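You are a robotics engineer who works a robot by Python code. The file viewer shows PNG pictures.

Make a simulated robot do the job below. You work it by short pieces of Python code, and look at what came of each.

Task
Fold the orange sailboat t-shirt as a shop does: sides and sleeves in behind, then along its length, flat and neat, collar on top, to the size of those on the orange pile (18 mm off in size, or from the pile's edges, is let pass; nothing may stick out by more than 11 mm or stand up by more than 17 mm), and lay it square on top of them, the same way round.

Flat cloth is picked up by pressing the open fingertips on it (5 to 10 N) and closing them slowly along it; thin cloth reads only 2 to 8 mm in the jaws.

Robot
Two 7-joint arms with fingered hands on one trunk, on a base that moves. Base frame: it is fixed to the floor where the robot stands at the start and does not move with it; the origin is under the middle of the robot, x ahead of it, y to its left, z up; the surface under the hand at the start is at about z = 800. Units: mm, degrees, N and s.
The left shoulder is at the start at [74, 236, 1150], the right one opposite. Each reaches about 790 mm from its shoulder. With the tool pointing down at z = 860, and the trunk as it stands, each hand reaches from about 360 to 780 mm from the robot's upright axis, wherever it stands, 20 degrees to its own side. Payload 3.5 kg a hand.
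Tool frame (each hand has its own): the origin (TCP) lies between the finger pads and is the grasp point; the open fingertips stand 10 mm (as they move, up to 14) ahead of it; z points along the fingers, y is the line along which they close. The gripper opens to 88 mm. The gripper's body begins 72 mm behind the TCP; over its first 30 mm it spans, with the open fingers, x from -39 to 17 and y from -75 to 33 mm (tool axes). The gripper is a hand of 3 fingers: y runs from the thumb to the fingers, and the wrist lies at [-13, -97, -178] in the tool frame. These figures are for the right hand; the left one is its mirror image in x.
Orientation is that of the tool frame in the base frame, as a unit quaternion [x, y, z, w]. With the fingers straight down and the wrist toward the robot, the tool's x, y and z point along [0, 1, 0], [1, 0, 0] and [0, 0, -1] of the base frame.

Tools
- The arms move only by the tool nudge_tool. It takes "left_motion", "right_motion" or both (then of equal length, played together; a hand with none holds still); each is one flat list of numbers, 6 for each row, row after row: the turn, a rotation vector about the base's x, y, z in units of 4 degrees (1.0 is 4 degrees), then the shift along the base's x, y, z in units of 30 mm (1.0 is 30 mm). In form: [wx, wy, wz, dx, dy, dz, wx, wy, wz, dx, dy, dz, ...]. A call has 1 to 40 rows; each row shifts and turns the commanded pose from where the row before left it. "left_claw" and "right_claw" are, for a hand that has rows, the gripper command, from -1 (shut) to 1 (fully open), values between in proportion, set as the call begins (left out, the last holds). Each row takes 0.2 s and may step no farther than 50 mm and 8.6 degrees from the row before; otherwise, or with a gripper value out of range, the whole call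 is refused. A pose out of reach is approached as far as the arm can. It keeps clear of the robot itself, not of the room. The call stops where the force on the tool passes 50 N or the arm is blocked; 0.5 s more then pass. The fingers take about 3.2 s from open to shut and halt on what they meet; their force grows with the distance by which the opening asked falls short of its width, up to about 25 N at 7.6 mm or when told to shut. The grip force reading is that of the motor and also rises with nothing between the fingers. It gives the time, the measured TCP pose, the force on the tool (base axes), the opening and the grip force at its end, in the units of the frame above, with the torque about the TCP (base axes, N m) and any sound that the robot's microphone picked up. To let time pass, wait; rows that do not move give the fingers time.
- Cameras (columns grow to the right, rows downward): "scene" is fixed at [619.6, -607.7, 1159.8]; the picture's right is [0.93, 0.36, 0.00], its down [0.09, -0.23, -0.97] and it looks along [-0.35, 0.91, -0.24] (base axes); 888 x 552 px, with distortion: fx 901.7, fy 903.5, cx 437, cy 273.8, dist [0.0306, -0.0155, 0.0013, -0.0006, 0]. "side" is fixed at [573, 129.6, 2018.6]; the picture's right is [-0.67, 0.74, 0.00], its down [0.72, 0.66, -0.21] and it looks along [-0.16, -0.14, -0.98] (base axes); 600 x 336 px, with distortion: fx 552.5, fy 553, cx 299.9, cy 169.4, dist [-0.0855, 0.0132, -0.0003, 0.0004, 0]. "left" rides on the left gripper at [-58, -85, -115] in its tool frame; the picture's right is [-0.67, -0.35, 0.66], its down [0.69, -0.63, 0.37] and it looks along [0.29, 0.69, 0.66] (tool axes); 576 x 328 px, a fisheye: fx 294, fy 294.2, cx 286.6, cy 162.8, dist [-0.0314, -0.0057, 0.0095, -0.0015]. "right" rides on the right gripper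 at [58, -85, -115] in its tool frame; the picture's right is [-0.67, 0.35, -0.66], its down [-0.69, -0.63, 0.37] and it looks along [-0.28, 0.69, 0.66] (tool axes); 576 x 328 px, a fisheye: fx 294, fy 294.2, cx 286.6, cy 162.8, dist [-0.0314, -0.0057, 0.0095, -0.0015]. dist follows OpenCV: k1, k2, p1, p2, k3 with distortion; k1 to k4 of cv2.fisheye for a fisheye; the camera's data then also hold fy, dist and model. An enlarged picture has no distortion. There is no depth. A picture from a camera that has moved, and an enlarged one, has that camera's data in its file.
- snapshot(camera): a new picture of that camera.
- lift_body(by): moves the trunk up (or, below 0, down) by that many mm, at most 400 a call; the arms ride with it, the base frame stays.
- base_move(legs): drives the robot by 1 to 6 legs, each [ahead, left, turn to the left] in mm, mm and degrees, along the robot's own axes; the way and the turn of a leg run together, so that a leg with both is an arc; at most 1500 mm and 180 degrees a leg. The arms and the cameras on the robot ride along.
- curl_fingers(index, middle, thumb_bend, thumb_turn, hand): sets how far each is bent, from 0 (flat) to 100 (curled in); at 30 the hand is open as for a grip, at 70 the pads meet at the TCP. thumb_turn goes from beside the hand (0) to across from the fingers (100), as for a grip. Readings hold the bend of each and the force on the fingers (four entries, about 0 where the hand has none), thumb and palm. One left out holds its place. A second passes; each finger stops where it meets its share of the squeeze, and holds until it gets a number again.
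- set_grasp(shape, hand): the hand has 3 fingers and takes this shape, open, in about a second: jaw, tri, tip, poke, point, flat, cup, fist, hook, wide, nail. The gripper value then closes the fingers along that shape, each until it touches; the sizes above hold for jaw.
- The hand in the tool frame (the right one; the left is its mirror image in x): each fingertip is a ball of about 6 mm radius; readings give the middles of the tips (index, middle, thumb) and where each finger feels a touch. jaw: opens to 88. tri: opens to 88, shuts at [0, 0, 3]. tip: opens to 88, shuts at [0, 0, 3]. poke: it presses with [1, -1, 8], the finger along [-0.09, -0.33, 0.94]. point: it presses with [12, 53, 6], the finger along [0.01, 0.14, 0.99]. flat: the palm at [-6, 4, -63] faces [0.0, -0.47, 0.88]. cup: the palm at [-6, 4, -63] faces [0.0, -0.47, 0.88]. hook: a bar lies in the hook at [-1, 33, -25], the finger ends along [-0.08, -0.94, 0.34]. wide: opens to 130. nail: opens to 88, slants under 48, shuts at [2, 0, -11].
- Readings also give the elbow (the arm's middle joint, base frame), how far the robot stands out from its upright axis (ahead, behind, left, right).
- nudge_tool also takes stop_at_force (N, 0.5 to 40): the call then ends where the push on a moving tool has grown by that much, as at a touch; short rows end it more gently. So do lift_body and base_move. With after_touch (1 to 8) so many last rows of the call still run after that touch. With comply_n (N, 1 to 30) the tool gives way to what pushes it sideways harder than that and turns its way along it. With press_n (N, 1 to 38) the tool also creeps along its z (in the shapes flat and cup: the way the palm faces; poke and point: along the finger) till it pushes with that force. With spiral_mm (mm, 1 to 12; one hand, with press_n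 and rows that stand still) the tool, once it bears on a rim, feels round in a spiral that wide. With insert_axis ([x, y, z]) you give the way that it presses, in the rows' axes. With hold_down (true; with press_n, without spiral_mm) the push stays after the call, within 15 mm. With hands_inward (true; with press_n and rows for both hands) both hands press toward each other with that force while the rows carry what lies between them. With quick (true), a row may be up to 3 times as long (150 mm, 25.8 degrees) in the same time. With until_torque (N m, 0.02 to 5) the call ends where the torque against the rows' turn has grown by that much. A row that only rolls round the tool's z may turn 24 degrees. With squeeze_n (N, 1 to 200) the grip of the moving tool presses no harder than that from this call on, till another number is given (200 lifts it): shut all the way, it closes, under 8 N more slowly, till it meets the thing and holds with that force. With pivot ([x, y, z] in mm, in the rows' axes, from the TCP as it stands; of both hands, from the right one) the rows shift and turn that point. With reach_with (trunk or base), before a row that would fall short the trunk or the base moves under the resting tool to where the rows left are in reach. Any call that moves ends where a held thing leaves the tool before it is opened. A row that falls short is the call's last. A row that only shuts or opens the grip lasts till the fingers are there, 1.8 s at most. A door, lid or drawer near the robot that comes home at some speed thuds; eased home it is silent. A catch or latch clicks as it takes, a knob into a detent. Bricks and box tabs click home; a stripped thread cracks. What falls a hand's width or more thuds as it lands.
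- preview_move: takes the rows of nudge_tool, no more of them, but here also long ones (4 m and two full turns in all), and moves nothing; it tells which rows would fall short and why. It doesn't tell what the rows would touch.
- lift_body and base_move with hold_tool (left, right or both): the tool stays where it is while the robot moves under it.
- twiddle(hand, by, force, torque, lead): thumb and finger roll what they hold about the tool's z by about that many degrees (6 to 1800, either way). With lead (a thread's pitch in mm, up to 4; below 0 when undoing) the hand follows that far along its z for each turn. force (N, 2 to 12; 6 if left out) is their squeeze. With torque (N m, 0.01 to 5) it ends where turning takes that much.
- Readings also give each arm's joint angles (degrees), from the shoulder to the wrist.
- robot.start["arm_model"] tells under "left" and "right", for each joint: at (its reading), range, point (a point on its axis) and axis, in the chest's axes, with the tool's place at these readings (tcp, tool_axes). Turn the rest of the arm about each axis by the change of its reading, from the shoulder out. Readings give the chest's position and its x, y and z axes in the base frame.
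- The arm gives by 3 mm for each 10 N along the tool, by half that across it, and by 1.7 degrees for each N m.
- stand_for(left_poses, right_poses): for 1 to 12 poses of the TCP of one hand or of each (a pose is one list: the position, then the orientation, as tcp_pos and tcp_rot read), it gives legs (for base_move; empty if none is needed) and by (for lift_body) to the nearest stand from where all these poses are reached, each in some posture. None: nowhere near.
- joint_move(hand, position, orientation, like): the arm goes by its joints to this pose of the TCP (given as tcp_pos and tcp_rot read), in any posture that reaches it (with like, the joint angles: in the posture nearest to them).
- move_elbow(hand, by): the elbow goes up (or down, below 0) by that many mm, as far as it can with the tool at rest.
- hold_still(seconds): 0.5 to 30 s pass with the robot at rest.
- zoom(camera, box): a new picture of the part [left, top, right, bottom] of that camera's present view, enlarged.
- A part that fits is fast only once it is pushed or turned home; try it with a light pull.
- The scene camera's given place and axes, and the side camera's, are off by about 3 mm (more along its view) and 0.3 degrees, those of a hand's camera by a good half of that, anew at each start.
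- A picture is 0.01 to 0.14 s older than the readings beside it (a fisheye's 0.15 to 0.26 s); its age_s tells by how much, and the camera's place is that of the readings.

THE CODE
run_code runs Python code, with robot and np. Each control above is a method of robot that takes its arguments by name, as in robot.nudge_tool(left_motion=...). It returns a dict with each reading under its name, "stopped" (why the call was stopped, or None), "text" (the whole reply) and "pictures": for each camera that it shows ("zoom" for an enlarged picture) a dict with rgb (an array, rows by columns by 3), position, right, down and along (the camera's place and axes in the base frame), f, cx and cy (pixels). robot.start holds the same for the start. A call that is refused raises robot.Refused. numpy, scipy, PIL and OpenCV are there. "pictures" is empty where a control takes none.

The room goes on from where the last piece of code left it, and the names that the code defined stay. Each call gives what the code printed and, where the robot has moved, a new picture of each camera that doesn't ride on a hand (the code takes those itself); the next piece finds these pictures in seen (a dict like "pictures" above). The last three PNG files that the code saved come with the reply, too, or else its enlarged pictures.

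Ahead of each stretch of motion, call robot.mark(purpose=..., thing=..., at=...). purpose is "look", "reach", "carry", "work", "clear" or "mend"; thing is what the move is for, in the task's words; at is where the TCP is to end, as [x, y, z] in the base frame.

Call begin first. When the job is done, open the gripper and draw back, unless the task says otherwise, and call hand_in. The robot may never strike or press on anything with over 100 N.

Request:
begin()

```text
The code runs in /workdir/runs/start0.
t: 0.0
left_tcp_pos: [419.3, 227.4, 1077.4]
left_tcp_rot: [0.707, 0.707, 0.001, -0.001]
left_ft_force: [0.0, 0.0, 0.0]
left_wrist_torque: [0.0, 0.0, 0.0]
left_opening: 87.6
left_finger_force: 0.0
left_shape: jaw
left_bend: [30.0, 30.0, 30.0, 97.0]
left_finger forces: [0.0, 0.0, 0.1, 0.0, 0.0, 0.0]
left_fingertips: [[-5.2, 49.0, 2.3], [9.2, 49.5, 3.1], [1.0, -50.3, 0.8]]
left_joint angles: [74.6, 85.3, -38.8, 137.4, 110.5, -106.8, 104.9]
left_elbow: [214.0, 500.0, 1199.0]
right_tcp_pos: [461.4, -157.6, 1115.2]
right_tcp_rot: [0.707, 0.707, -0.001, -0.001]
right_ft_force: [0.0, 0.0, 0.0]
right_wrist_torque: [0.0, 0.0, 0.0]
right_opening: 87.6
right_finger_force: 0.0
right_shape: jaw
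right_bend: [30.0, 30.0, 30.0, 97.0]
right_finger forces: [0.1, 0.0, 0.0, 0.1, 0.0, 0.0]
right_fingertips: [[4.7, 48.5, 1.7], [-8.1, 50.1, 2.4], [-0.3, -49.6, 0.9]]
right_joint angles: [108.2, 74.5, -70.4, 125.2, -131.1, 100.9, -134.1]
right_elbow: [267.0, -441.0, 1269.0]
trunk travel left (down, up): [-221.0, 234.0]
robot x, y, heading: [-2.3, -4.0, -0.1]
stands out: [520.0, 230.0, 560.0, 500.0]
chest position: [17.1, 0.4, 1143.3]
chest axes: [[0.989, 0.0, -0.1479], [0.0, 1.0, -0.0003], [0.1479, 0.0003, 0.989]]
at 0 s; pictures: scene, side
```

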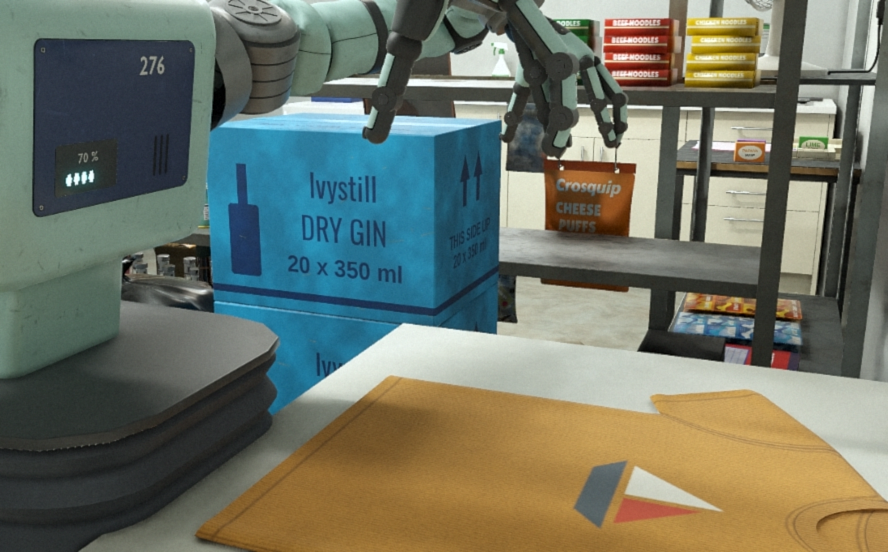

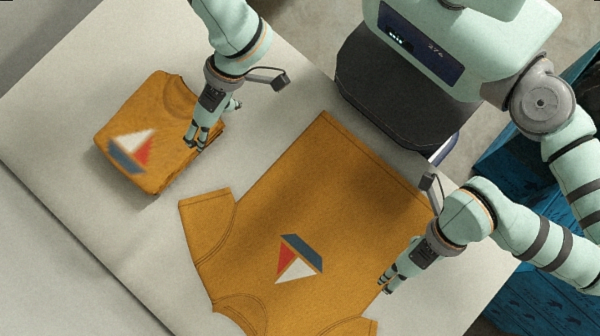

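```python
import numpy as np, cv2
from PIL import Image
print(robot.start.keys())
for k,v in robot.start['pictures'].items():
    print(k,{a:(b if a!='rgb' else b.shape) for a,b in v.items()})
print(robot.start['arm_model'])
def save(p,name,s=1):
    im=Image.fromarray(p['rgb'] if isinstance(p,dict) else p)
    if s!=1: im=im.resize((int(im.width*s),int(im.height*s)),Image.LANCZOS)
    im.save(name)
save(robot.start['pictures']['side'],'side.png',2.5)
z1=robot.zoom(camera='side',box=[70,50,270,215])
z2=robot.zoom(camera='side',box=[160,90,460,336])
print({a:(b if a!='rgb' else b.shape) for a,b in z1['pictures']['zoom'].items()})
save(z1['pictures']['zoom'],'z1.png'); save(z2['pictures']['zoom'],'z2.png')
```

```text
dict_keys(['stopped', 'text', 't', 'left_tcp_pos', 'left_tcp_rot', 'left_ft_force', 'left_wrist_torque', 'left_opening', 'left_finger_force', 'left_shape', 'left_bend', 'left_finger forces', 'left_fingertips', 'left_joint angles', 'left_elbow', 'right_tcp_pos', 'right_tcp_rot', 'right_ft_force', 'right_wrist_torque', 'right_opening', 'right_finger_force', 'right_shape', 'right_bend', 'right_finger forces', 'right_fingertips', 'right_joint angles', 'right_elbow', 'trunk travel left (down, up)', 'robot x, y, heading', 'stands out', 'chest position', 'chest axes', 'pictures', 'arm_model'])
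scene {'position': array([ 619.6, -607.7, 1159.8]), 'right': array([0.9332, 0.3595, 0.    ]), 'down': array([ 0.0868, -0.2252, -0.9704]), 'along': array([-0.3488,  0.9056, -0.2413]), 'f': 901.7, 'cx': 437.0, 'cy': 273.8, 'fy': 903.5, 'dist': array([ 0.0306, -0.0155,  0.0013, -0.0006,  0.    ]), 'model': 'radial', 'age_s': 0.085, 'rgb': (552, 888, 3)}
right {'position': array([ 376.7,  -99.7, 1230.7]), 'right': array([ 0.3498, -0.6695,  0.6554]), 'down': array([-0.6299, -0.6859, -0.3645]), 'along': array([ 0.6936, -0.2852, -0.6616]), 'f': 294.0, 'cx': 286.6, 'cy': 162.8, 'fy': 294.2, 'dist': array([-0.0314, -0.0057,  0.0095, -0.0015]), 'model': 'fisheye', 'age_s': 0.249, 'rgb': (328, 576, 3)}
left {'position': array([ 335. ,  169.1, 1193.7]), 'right': array([-0.3488, -0.6692, -0.6562]), 'down': array([-0.6296,  0.6859, -0.3648]), 'along': array([ 0.6942,  0.2858, -0.6605]), 'f': 294.0, 'cx': 286.6, 'cy': 162.8, 'fy': 294.2, 'dist': array([-0.0314, -0.0057,  0.0095, -0.0015]), 'model': 'fisheye', 'age_s': 0.246, 'rgb': (328, 576, 3)}
side {'position': array([ 573. ,  129.6, 2018.6]), 'right': array([-0.6706,  0.7418,  0.    ]), 'down': array([ 0.725 ,  0.6553, -0.2121]), 'along': array([-0.1574, -0.1423, -0.9772]), 'f': 552.5, 'cx': 299.9, 'cy': 169.4, 'fy': 553.0, 'dist': array([-0.0855,  0.0132, -0.0003,  0.0004,  0.    ]), 'model': 'radial', 'age_s': 0.085, 'rgb': (336, 600, 3)}
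{'left': {'at': [74.64, 85.25, -38.78, 137.44, 110.5, -106.78, 104.89], 'range': [[-66.0, 170.0], [-23.0, 147.0], [-147.0, 147.0], [2.0, 144.0], [-164.0, 164.0], [-164.0, 164.0], [-172.0, 172.0]], 'point': [[36.6, 172.7, 0.9], [55.8, 235.7, 15.0], [88.2, 318.4, 31.3], [186.2, 499.8, 84.0], [232.6, 422.7, 117.2], [281.7, 239.0, 157.6], [321.0, 239.1, 119.1]], 'axis': [[0.0009, -0.9552, -0.2958], [0.2623, -0.2852, 0.9219], [-0.3597, -0.9154, -0.1809], [0.5338, -0.0429, -0.8445], [-0.2526, 0.945, -0.2077], [-0.9428, 0.2227, -0.2481], [-0.7149, -0.0018, 0.6992]], 'slides': [False, False, False, False, False, False, False], 'tcp': [404.2, 226.7, -3.7], 'tool_axes': [[-0.0003, 1.0, 0.0022], [0.9887, 0.0, 0.1502], [0.1502, 0.0022, -0.9887]]}, 'right': {'at': [108.23, 74.49, -70.41, 125.24, -131.11, 100.88, -134.13], 'range': [[-66.0, 170.0], [-23.0, 147.0], [-147.0, 147.0], [2.0, 144.0], [-164.0, 164.0], [-164.0, 164.0], [-172.0, 172.0]], 'point': [[36.6, -173.4, 0.8], [55.5, -233.0, 25.8], [101.7, -301.2, 63.0], [228.3, -441.2, 161.0], [272.5, -359.5, 184.9], [317.8, -171.2, 201.1], [357.1, -171.1, 162.6]], 'axis': [[-0.0008, -0.9554, 0.2952], [0.3155, -0.2804, -0.9066], [0.512, -0.7541, 0.4114], [-0.5651, 0.065, 0.8225], [0.233, 0.9689, 0.0835], [-0.0781, 0.6034, -0.7936], [0.7141, 0.0006, -0.7001]], 'slides': [False, False, False, False, False, False, False], 'tcp': [440.1, -158.3, 39.7], 'tool_axes': [[-0.0003, 1.0, 0.0006], [0.9888, 0.0002, 0.149], [0.149, 0.0006, -0.9888]]}}
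{'position': array([ 573. ,  129.6, 2018.6]), 'right': array([-0.6706,  0.7418,  0.    ]), 'down': array([ 0.725 ,  0.6553, -0.2121]), 'along': array([-0.1574, -0.1423, -0.9772]), 'f': 1091.7, 'cx': 561.0, 'cy': 240.2, 'age_s': 0.085, 'rgb': (332, 600, 3)}
at 0 s; pictures: side.png, z1.png, z2.png
```

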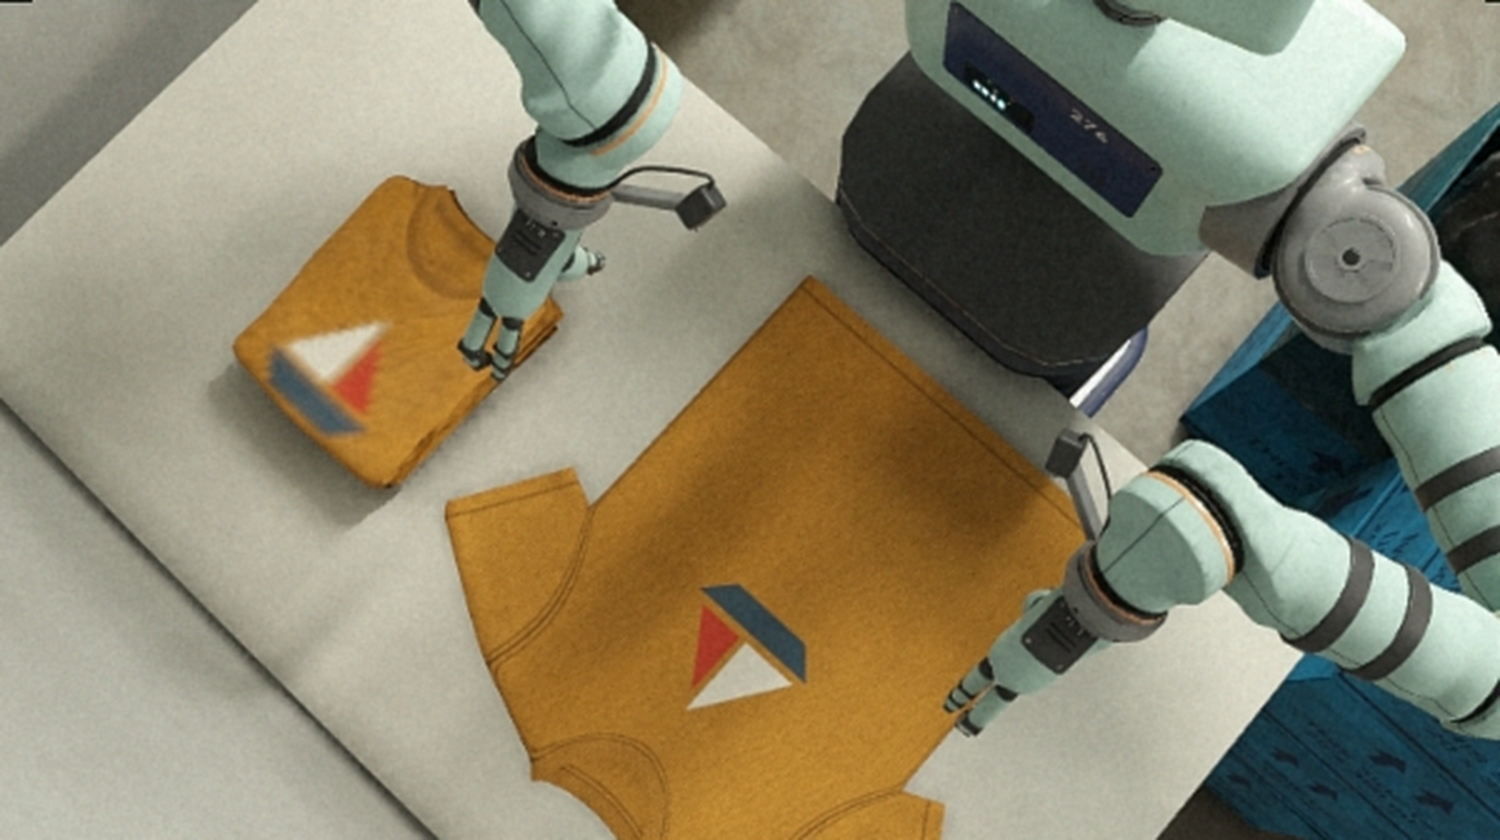

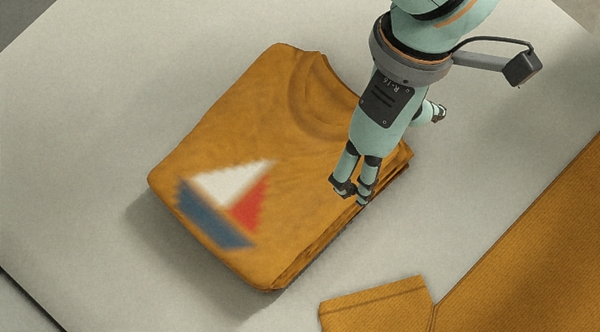

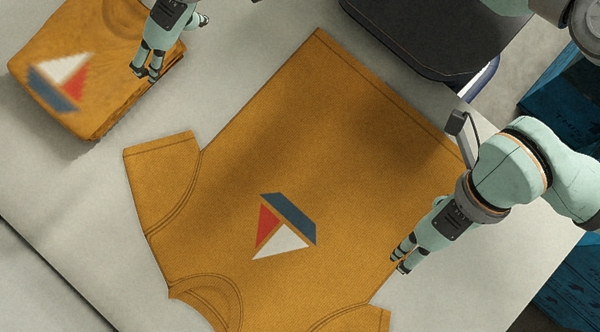

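```python
from PIL import ImageDraw
def proj(p,P):
    P=np.asarray(P,float); d=P-p['position']
    x=d@p['right']; y=d@p['down']; z=d@p['along']
    fy=p.get('fy',p['f'])
    m=p.get('model')
    if m=='fisheye':
        r=np.hypot(x,y); th=np.arctan2(r,z); k=p['dist']
        td=th*(1+k[0]*th**2+k[1]*th**4+k[2]*th**6+k[3]*th**8)
        u=x/np.maximum(r,1e-9)*td; v=y/np.maximum(r,1e-9)*td
        bad=th>1.35
    else:
        u=x/z; v=y/z; bad=z<=0
        if m=='radial':
            k=p['dist']; r2=u*u+v*v; bad=bad|(r2>1.0)
            s=1+k[0]*r2+k[1]*r2**2+k[4]*r2**3
            u,v=u*s+2*k[2]*u*v+k[3]*(r2+2*u*u), v*s+k[2]*(r2+2*v*v)+2*k[3]*u*v
    U=p['f']*u+p['cx']; V=fy*v+p['cy']
    return np.stack([np.where(bad,-1e4,U),np.where(bad,-1e4,V)],-1)
def ray(p,uv):
    uv=np.array(uv,float).reshape(-1,1,2)
    K=np.array([[p['f'],0,p['cx']],[0,p.get('fy',p['f']),p['cy']],[0,0,1]])
    m=p.get('model')
    if m=='fisheye': n=cv2.fisheye.undistortPoints(uv,K,np.array(p['dist']))
    elif m=='radial': n=cv2.undistortPoints(uv,K,np.array(p['dist']))
    else: n=cv2.undistortPoints(uv,K,None)
    n=n.reshape(-1,2)
    d=n[:,:1]*p['right']+n[:,1:]*p['down']+p['along']
    return d/np.linalg.norm(d,axis=1,keepdims=True)
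def unp(p,uv,z=800):
    d=ray(p,uv); t=(z-p['position'][2])/d[:,2]
    return p['position']+d*t[:,None]
def tri(obs):
    A=np.zeros((3,3));b=np.zeros(3)
    for p,uv in obs:
        d=ray(p,uv)[0]; M=np.eye(3)-np.outer(d,d); A+=M;b+=M@p['position']
    X=np.linalg.solve(A,b)
    return X,[np.linalg.norm(np.cross(X-p['position'],ray(p,uv)[0])) for p,uv in obs]
def ortho(p,z=800,xr=(150,950),yr=(-650,500),s=1.2,grid=True,name=None,step=50):
    # up = +x, left = +y
    xs=np.arange(xr[1],xr[0],-1/s); ys=np.arange(yr[1],yr[0],-1/s)
    X,Y=np.meshgrid(xs,ys,indexing='ij')
    uv=proj(p,np.stack([X,Y,np.full_like(X,z)],-1)).astype(np.float32)
    im=cv2.remap(p['rgb'],uv[...,0],uv[...,1],cv2.INTER_CUBIC)
    I=Image.fromarray(im)
    if grid:
        d=ImageDraw.Draw(I,'RGBA')
        for x in range(int(np.ceil(xr[0]/step))*step,int(xr[1]),step):
            r=(xr[1]-x)*s; d.line([(0,r),(I.width,r)],fill=(0,0,255,60)); d.text((2,r),str(x),fill=(255,0,0,255))
        for y in range(int(np.ceil(yr[0]/step))*step,int(yr[1]),step):
            c=(yr[1]-y)*s; d.line([(c,0),(c,I.height)],fill=(0,0,255,60)); d.text((c+2,2),str(y),fill=(255,0,0,255))
    if name: I.save(name)
    return np.array(I)
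S=robot.start['pictures']
ortho(S['side'],name='o1.png'); ortho(S['scene'],name='o2.png')
a=np.vstack([S['left']['rgb'],S['right']['rgb']]); save(a,'h.png',1.8)
```

```text
at 0 s; pictures: o1.png, o2.png, h.png
```

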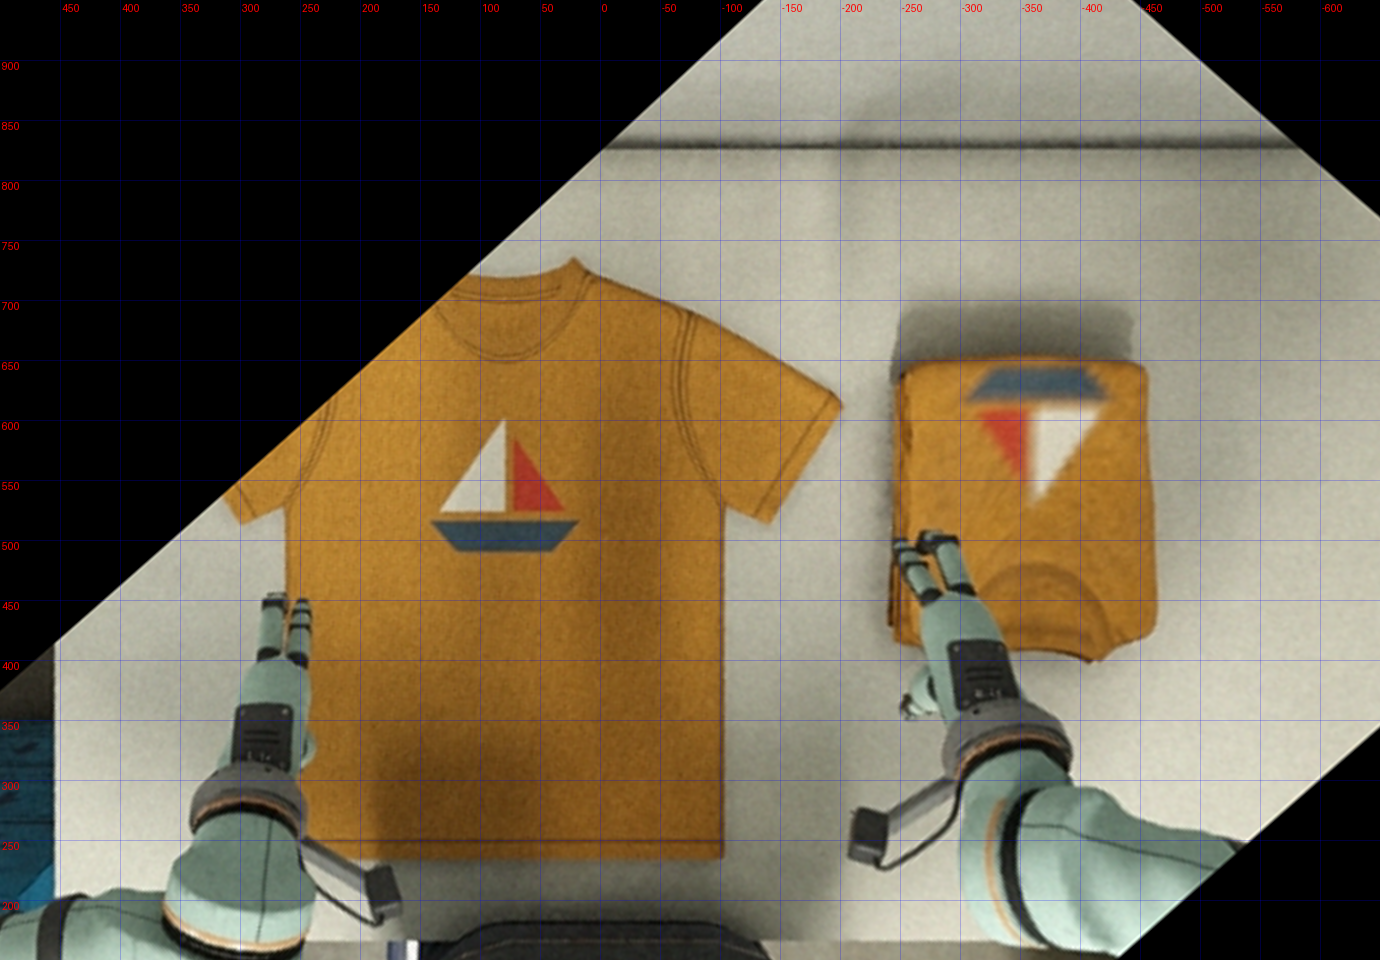

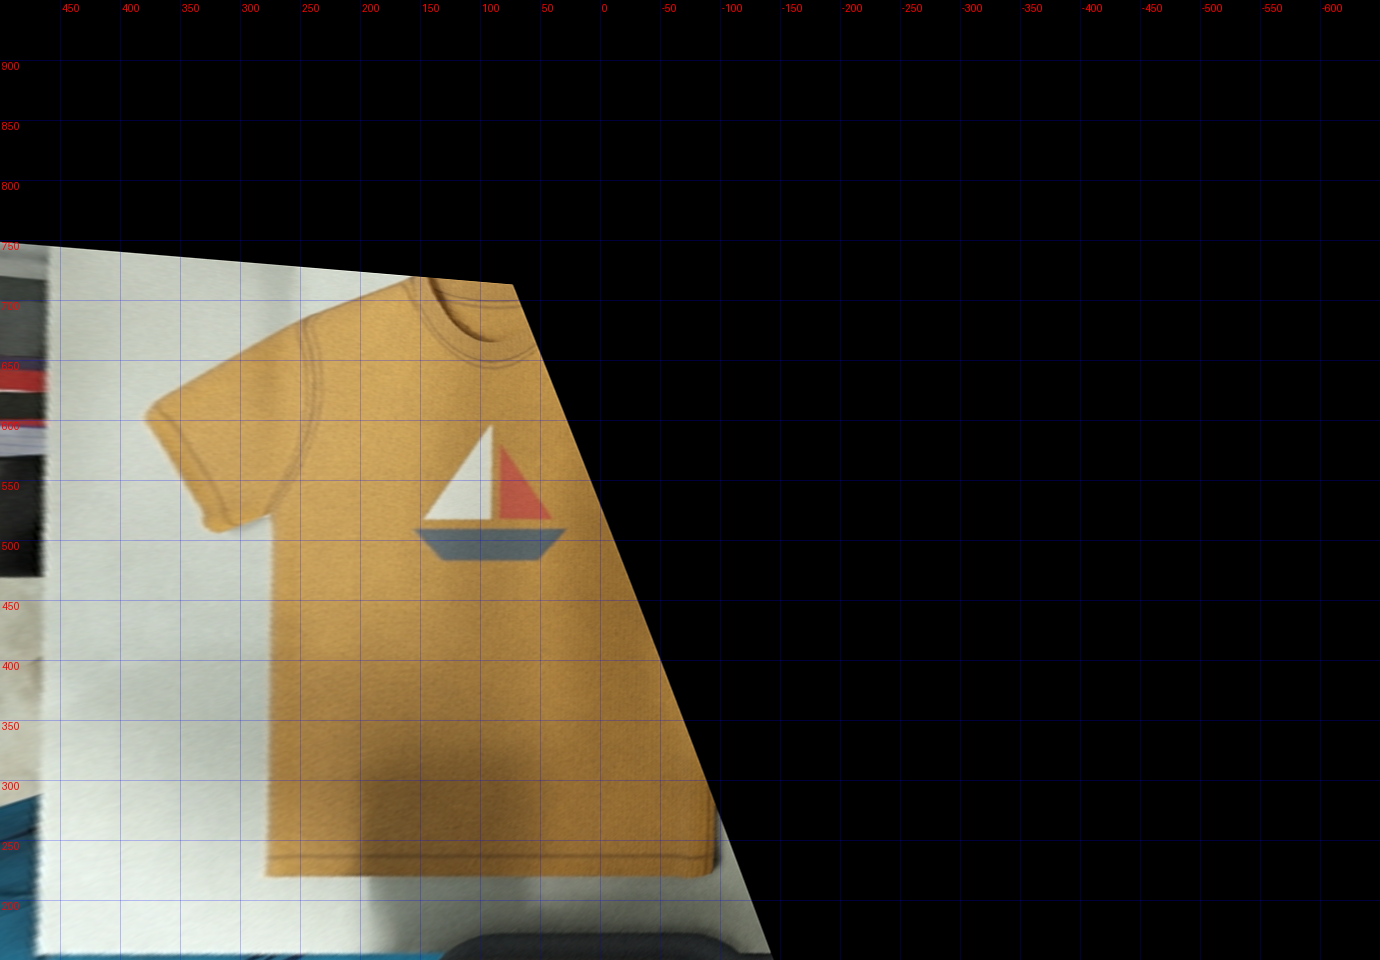

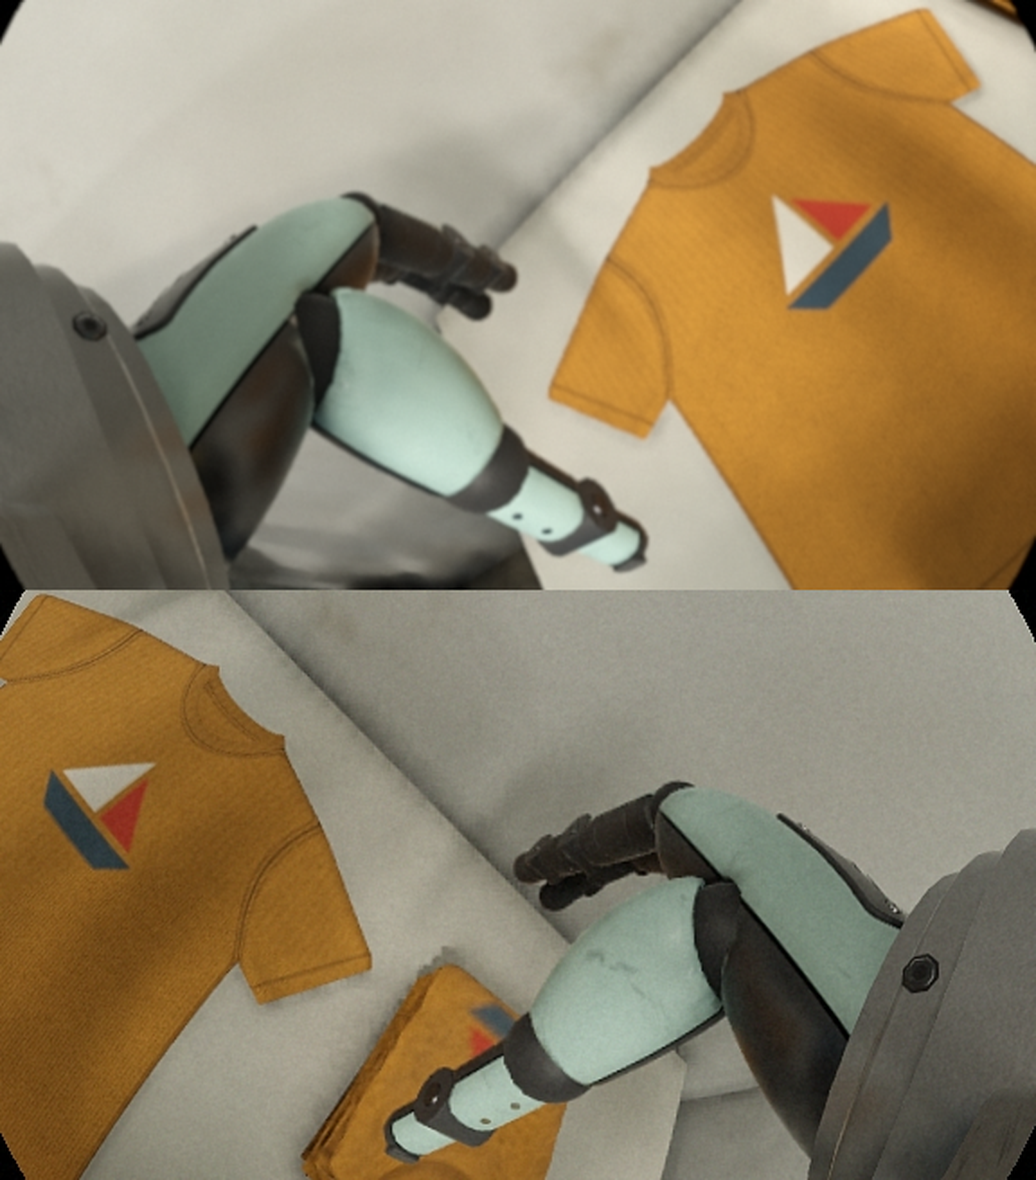

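```python
za=robot.zoom(camera='scene',box=[170,440,350,552])['pictures']['zoom']
zb=robot.zoom(camera='scene',box=[720,448,888,552])['pictures']['zoom']
zc=robot.zoom(camera='right',box=[150,180,400,328])['pictures']['zoom']
zd=robot.zoom(camera='side',box=[80,60,240,205])['pictures']['zoom']
save(np.vstack([za['rgb'],zb['rgb']]),'a.png'); save(zc,'b.png',2); save(zd,'c.png',2.5)
print(zc['rgb'].shape,zd['rgb'].shape)
```

```text
(576, 576, 3) (332, 600, 3)
at 0 s; pictures: a.png, b.png, c.png
```

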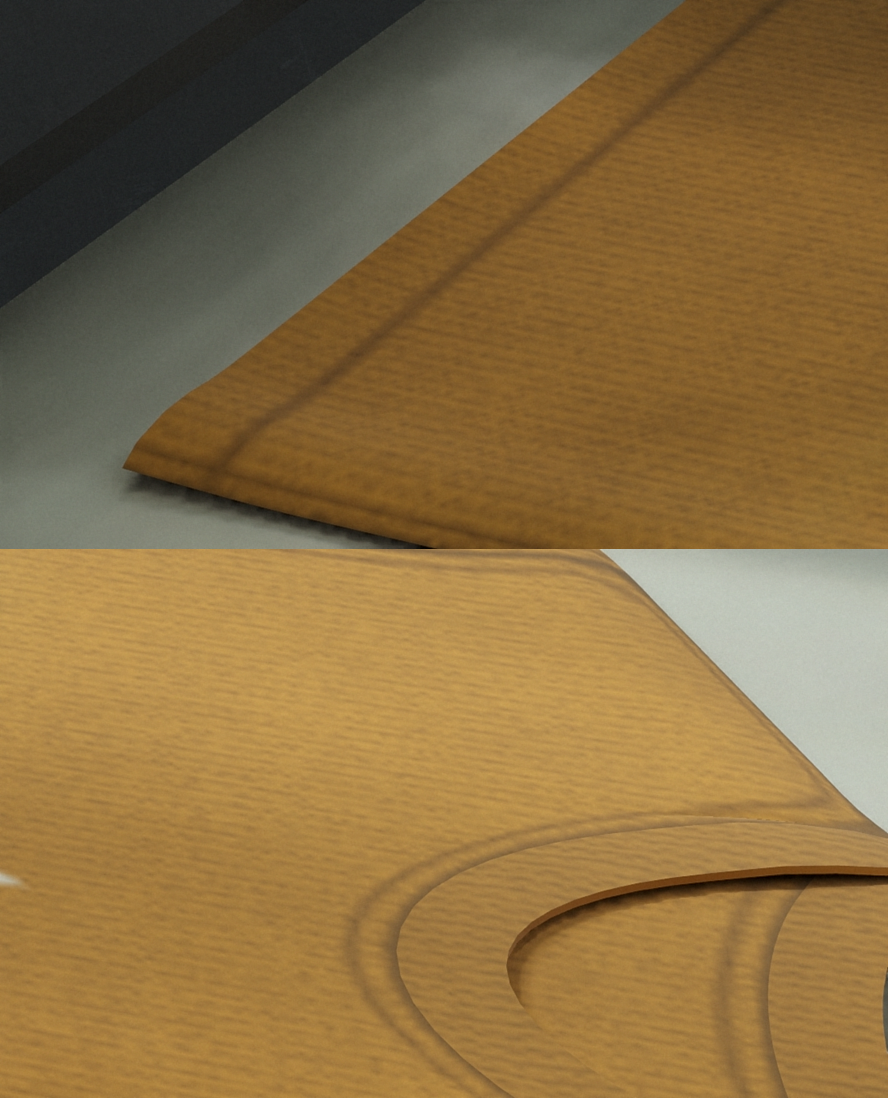

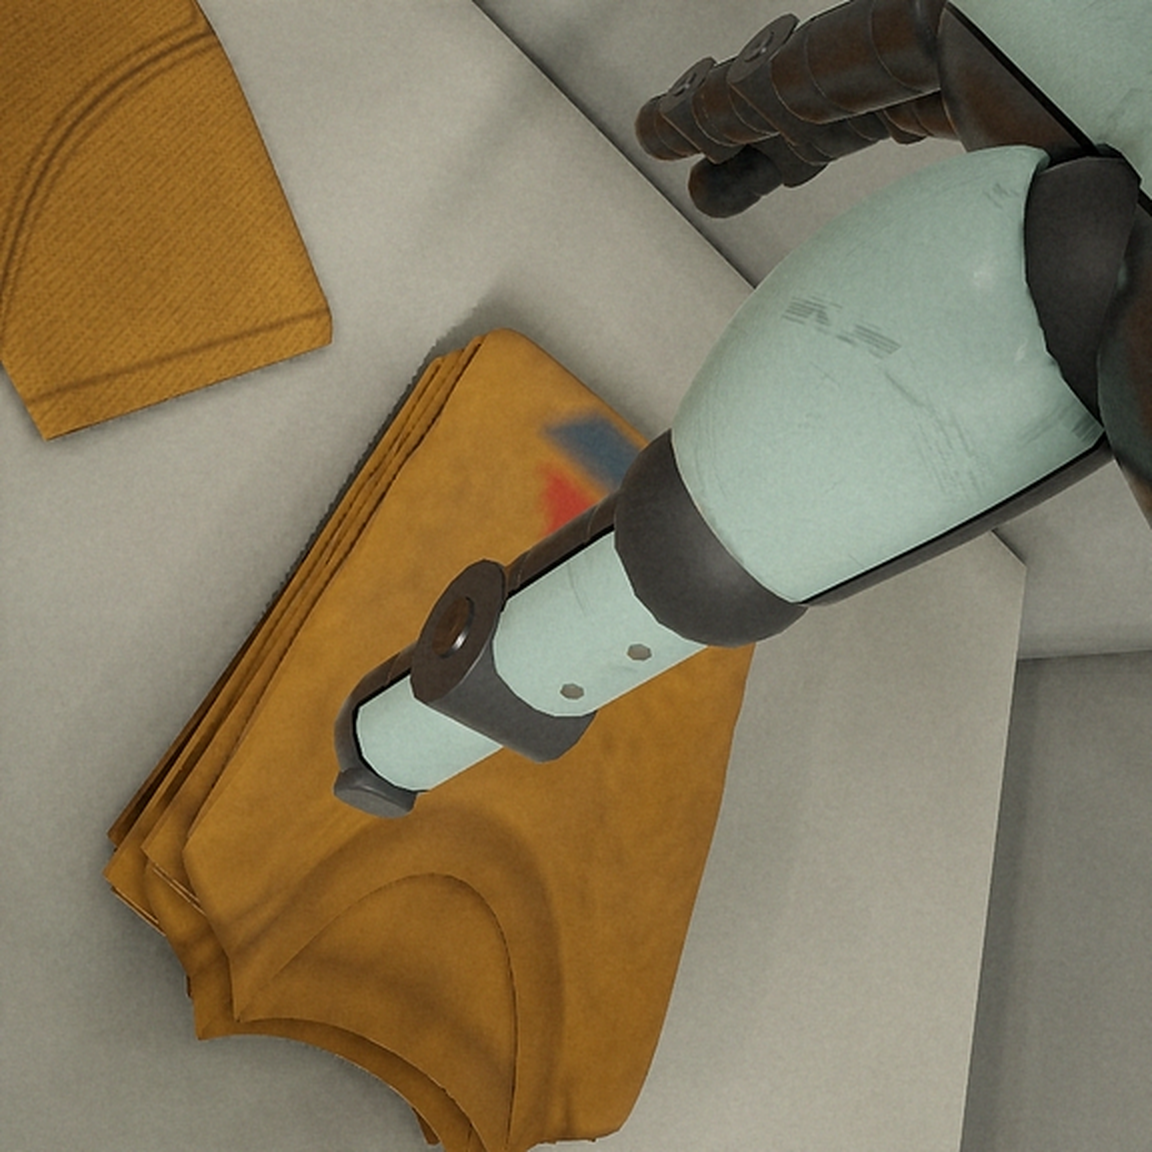

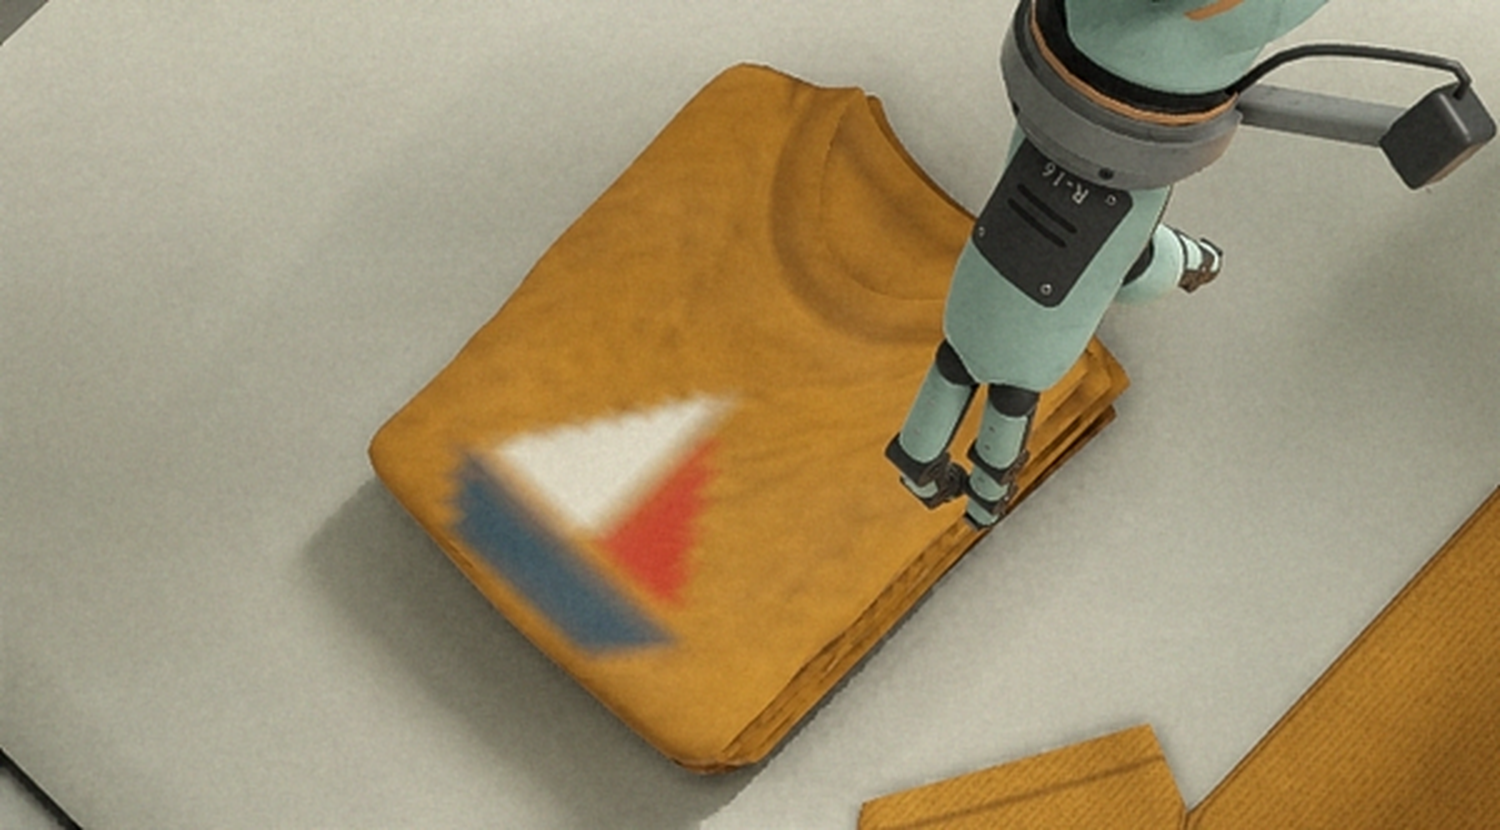

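```python
A=np.array
print(tri([(zc,A([545,465])/2),(zd,A([682,603])/2.5)]))
print(tri([(zc,A([543,432])/2),(zd,A([678,640])/2.5)]))
print(tri([(zc,A([330,343])/2),(zd,A([862,803])/2.5)]), 'sleeve tip')
print(tri([(zc,A([48,440])/2),(zd,A([1150,725])/2.5)]), 'sleeve low')
print(tri([(zc,A([108,878])/2),(zd,A([1130,382])/2.5)]), 'pile corner')
ortho(S['left'],z=805,name='o1.png'); ortho(S['right'],z=805,name='o2.png')
ortho(zd,z=835,xr=(370,700),yr=(-500,-200),s=3,name='o3.png',step=25)
```

```text
(array([ 601.73844163, -294.00874598,  851.24380558]), [np.float64(0.2647473819968875), np.float64(0.26474738199705516)])
(array([ 612.85130504, -285.27546886,  851.5751857 ]), [np.float64(0.8774921906429085), np.float64(0.877492190642873)])
(array([ 612.47199211, -203.00904604,  791.99756326]), [np.float64(0.6427216588134026), np.float64(0.6427216588135056)]) sleeve tip
(array([ 512.48187182, -140.15942747,  790.65153807]), [np.float64(0.5244872600974306), np.float64(0.524487260097582)]) sleeve low
(array([ 415.3809631 , -244.40581029,  798.79651634]), [np.float64(1.1852004442972208), np.float64(1.1852004442973512)]) pile corner
at 0 s; pictures: o1.png, o2.png, o3.png
```

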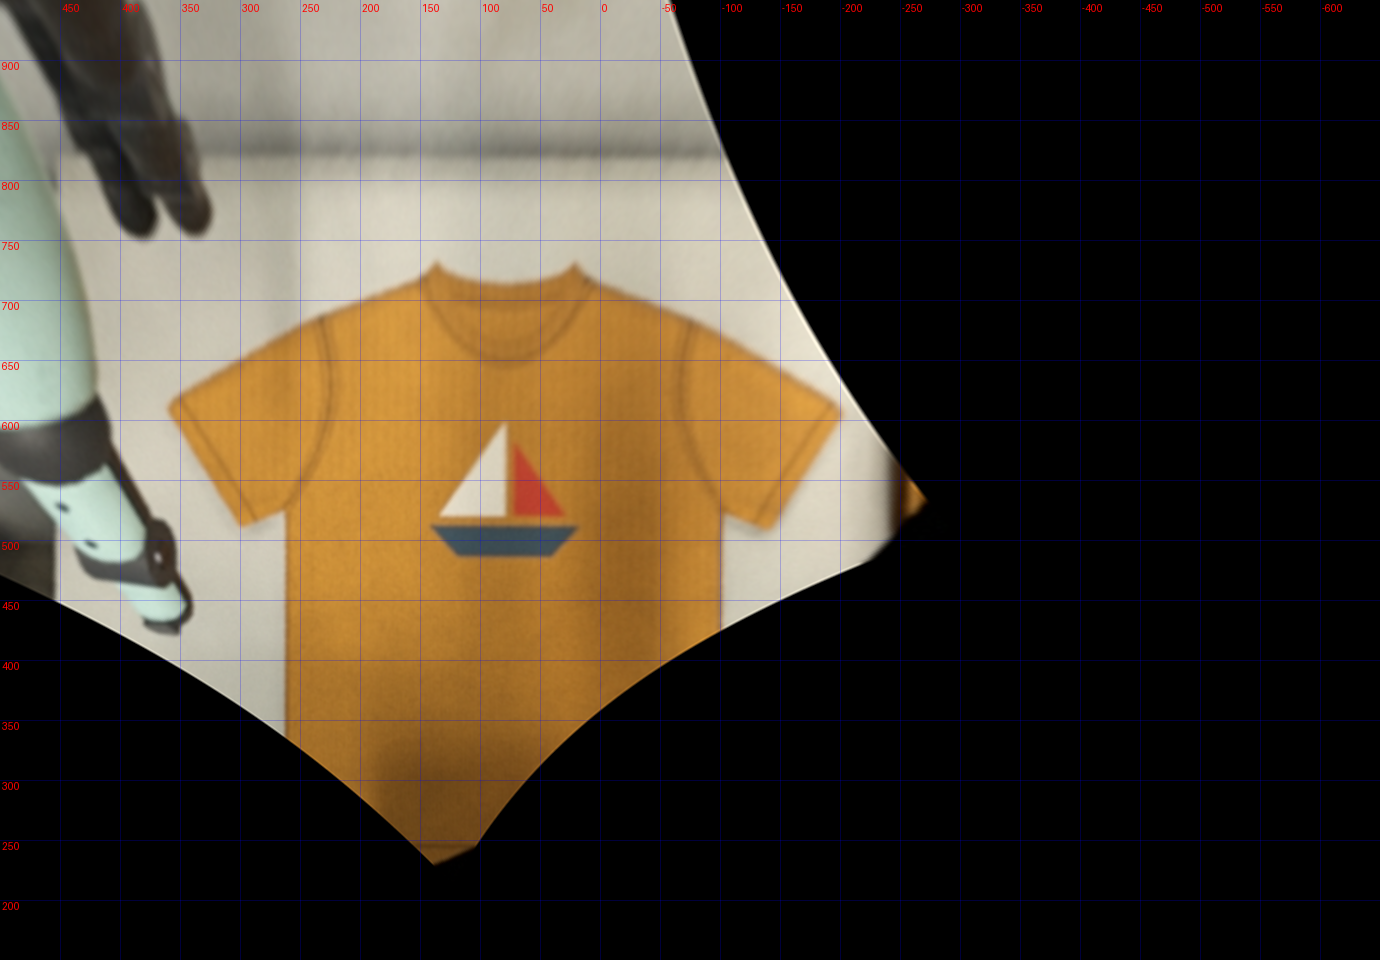

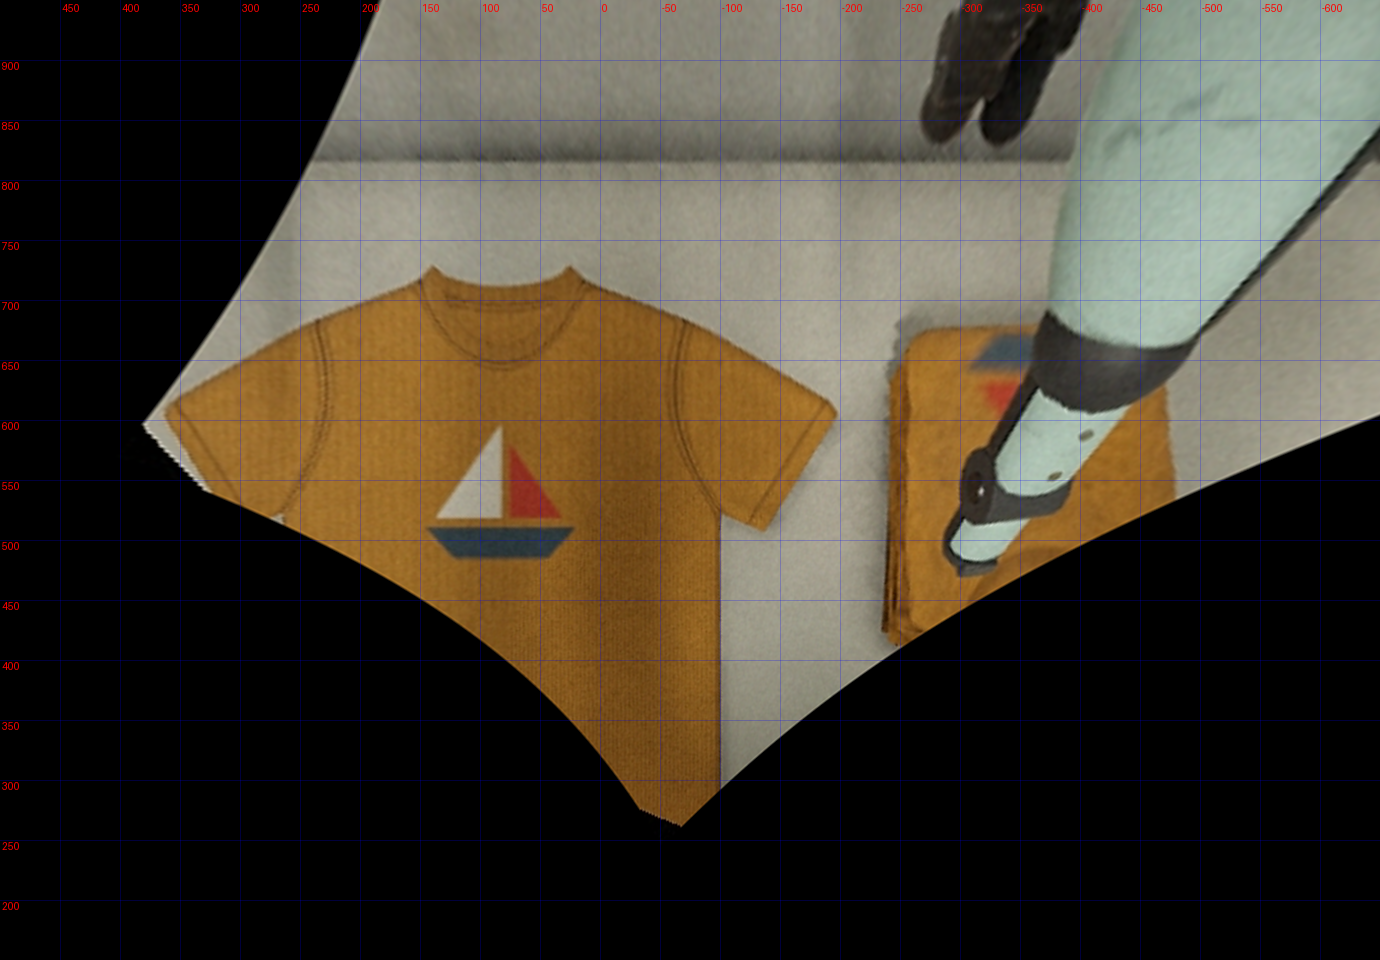

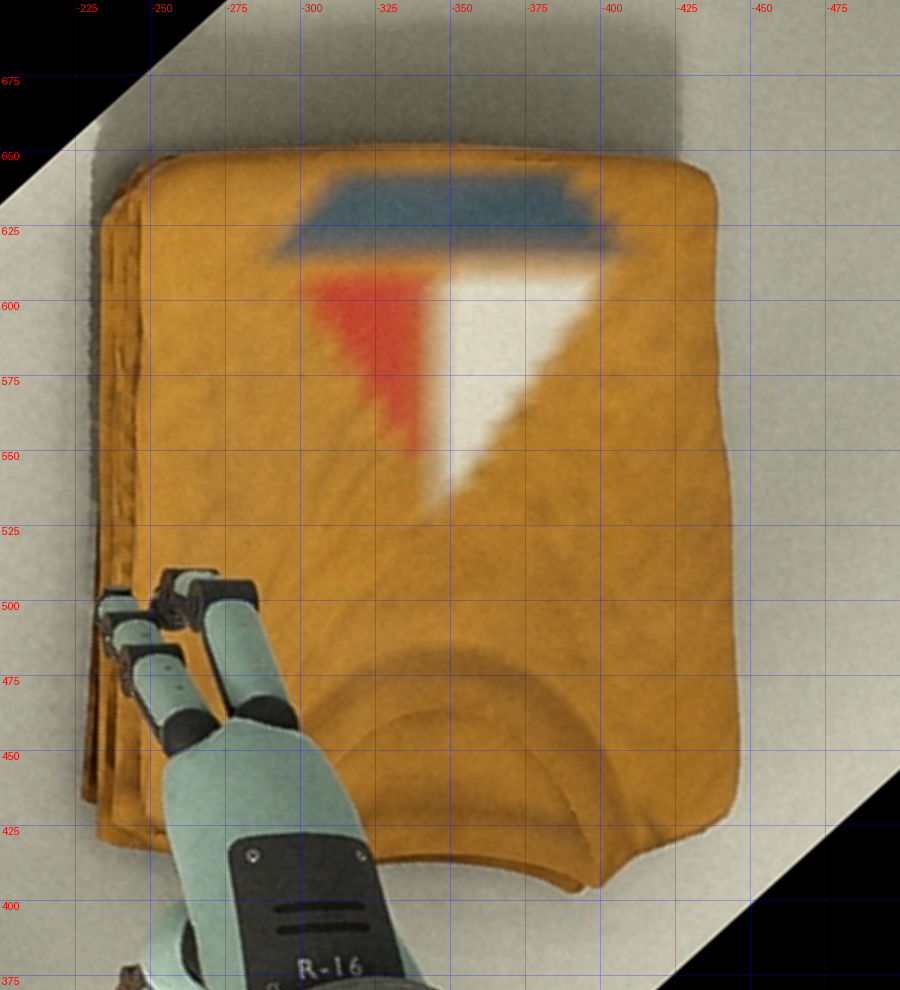

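```python
from scipy.spatial.transform import Rotation as Rot, Slerp
def Rt(psi,tilt=0,roll=0):
    # tool down, tool y at heading psi; tilt>0: tips swing toward tool +y (wrist lower); roll about tool y
    c,s=np.cos(np.radians(psi)),np.sin(np.radians(psi))
    y=A([c,s,0]);z=A([0,0,-1.]);x=np.cross(y,z)
    return Rot.from_matrix(np.stack([x,y,z],1))*Rot.from_euler('x',-tilt,degrees=True)*Rot.from_euler('y',roll,degrees=True)
def pose(p,R): return [float(v) for v in p]+[float(v) for v in R.as_quat()]
print(Rt(0).as_quat(), Rt(0,20).as_matrix().round(2))
pts=[(178,810),(380,1200),(150,950),(-60,810)]
for far,near in (('left','right'),('right','left')):
  for pl,pr in ((-90,90),(-90,-90),(90,90),(0,0),(-90,0),(0,90)):
    xs={far:690,near:250}
    L=[pose([xs['left'],y,z],Rt(pl)) for y,z in pts]; Rr=[pose([xs['right'],y,z],Rt(pr)) for y,z in pts]
    try:
        r=robot.stand_for(left_poses=L,right_poses=Rr); print(far,pl,pr,r['text'])
    except Exception as e: print(far,pl,pr,e)
```

```text
[0.70710678 0.70710678 0.         0.        ] [[ 0.    0.94  0.34]
 [ 1.    0.    0.  ]
 [ 0.    0.34 -0.94]]
left -90 90 legs: None
by: None
left -90 -90 legs: [[450.0, 600.0, 0.0], [0.0, 0.0, -90.0]]
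by: -100.0
left 90 90 legs: None
by: None
left 0 0 legs: None
by: None
left -90 0 legs: [[450.0, 600.0, 0.0], [0.0, 0.0, -90.0]]
by: -100.0
left 0 90 legs: None
by: None
right -90 90 legs: None
by: None
right -90 -90 legs: None
by: None
right 90 90 legs: None
by: None
right 0 0 legs: None
by: None
right -90 0 legs: None
by: None
right 0 90 legs: None
by: None
at 0 s; pictures: scene, side
```

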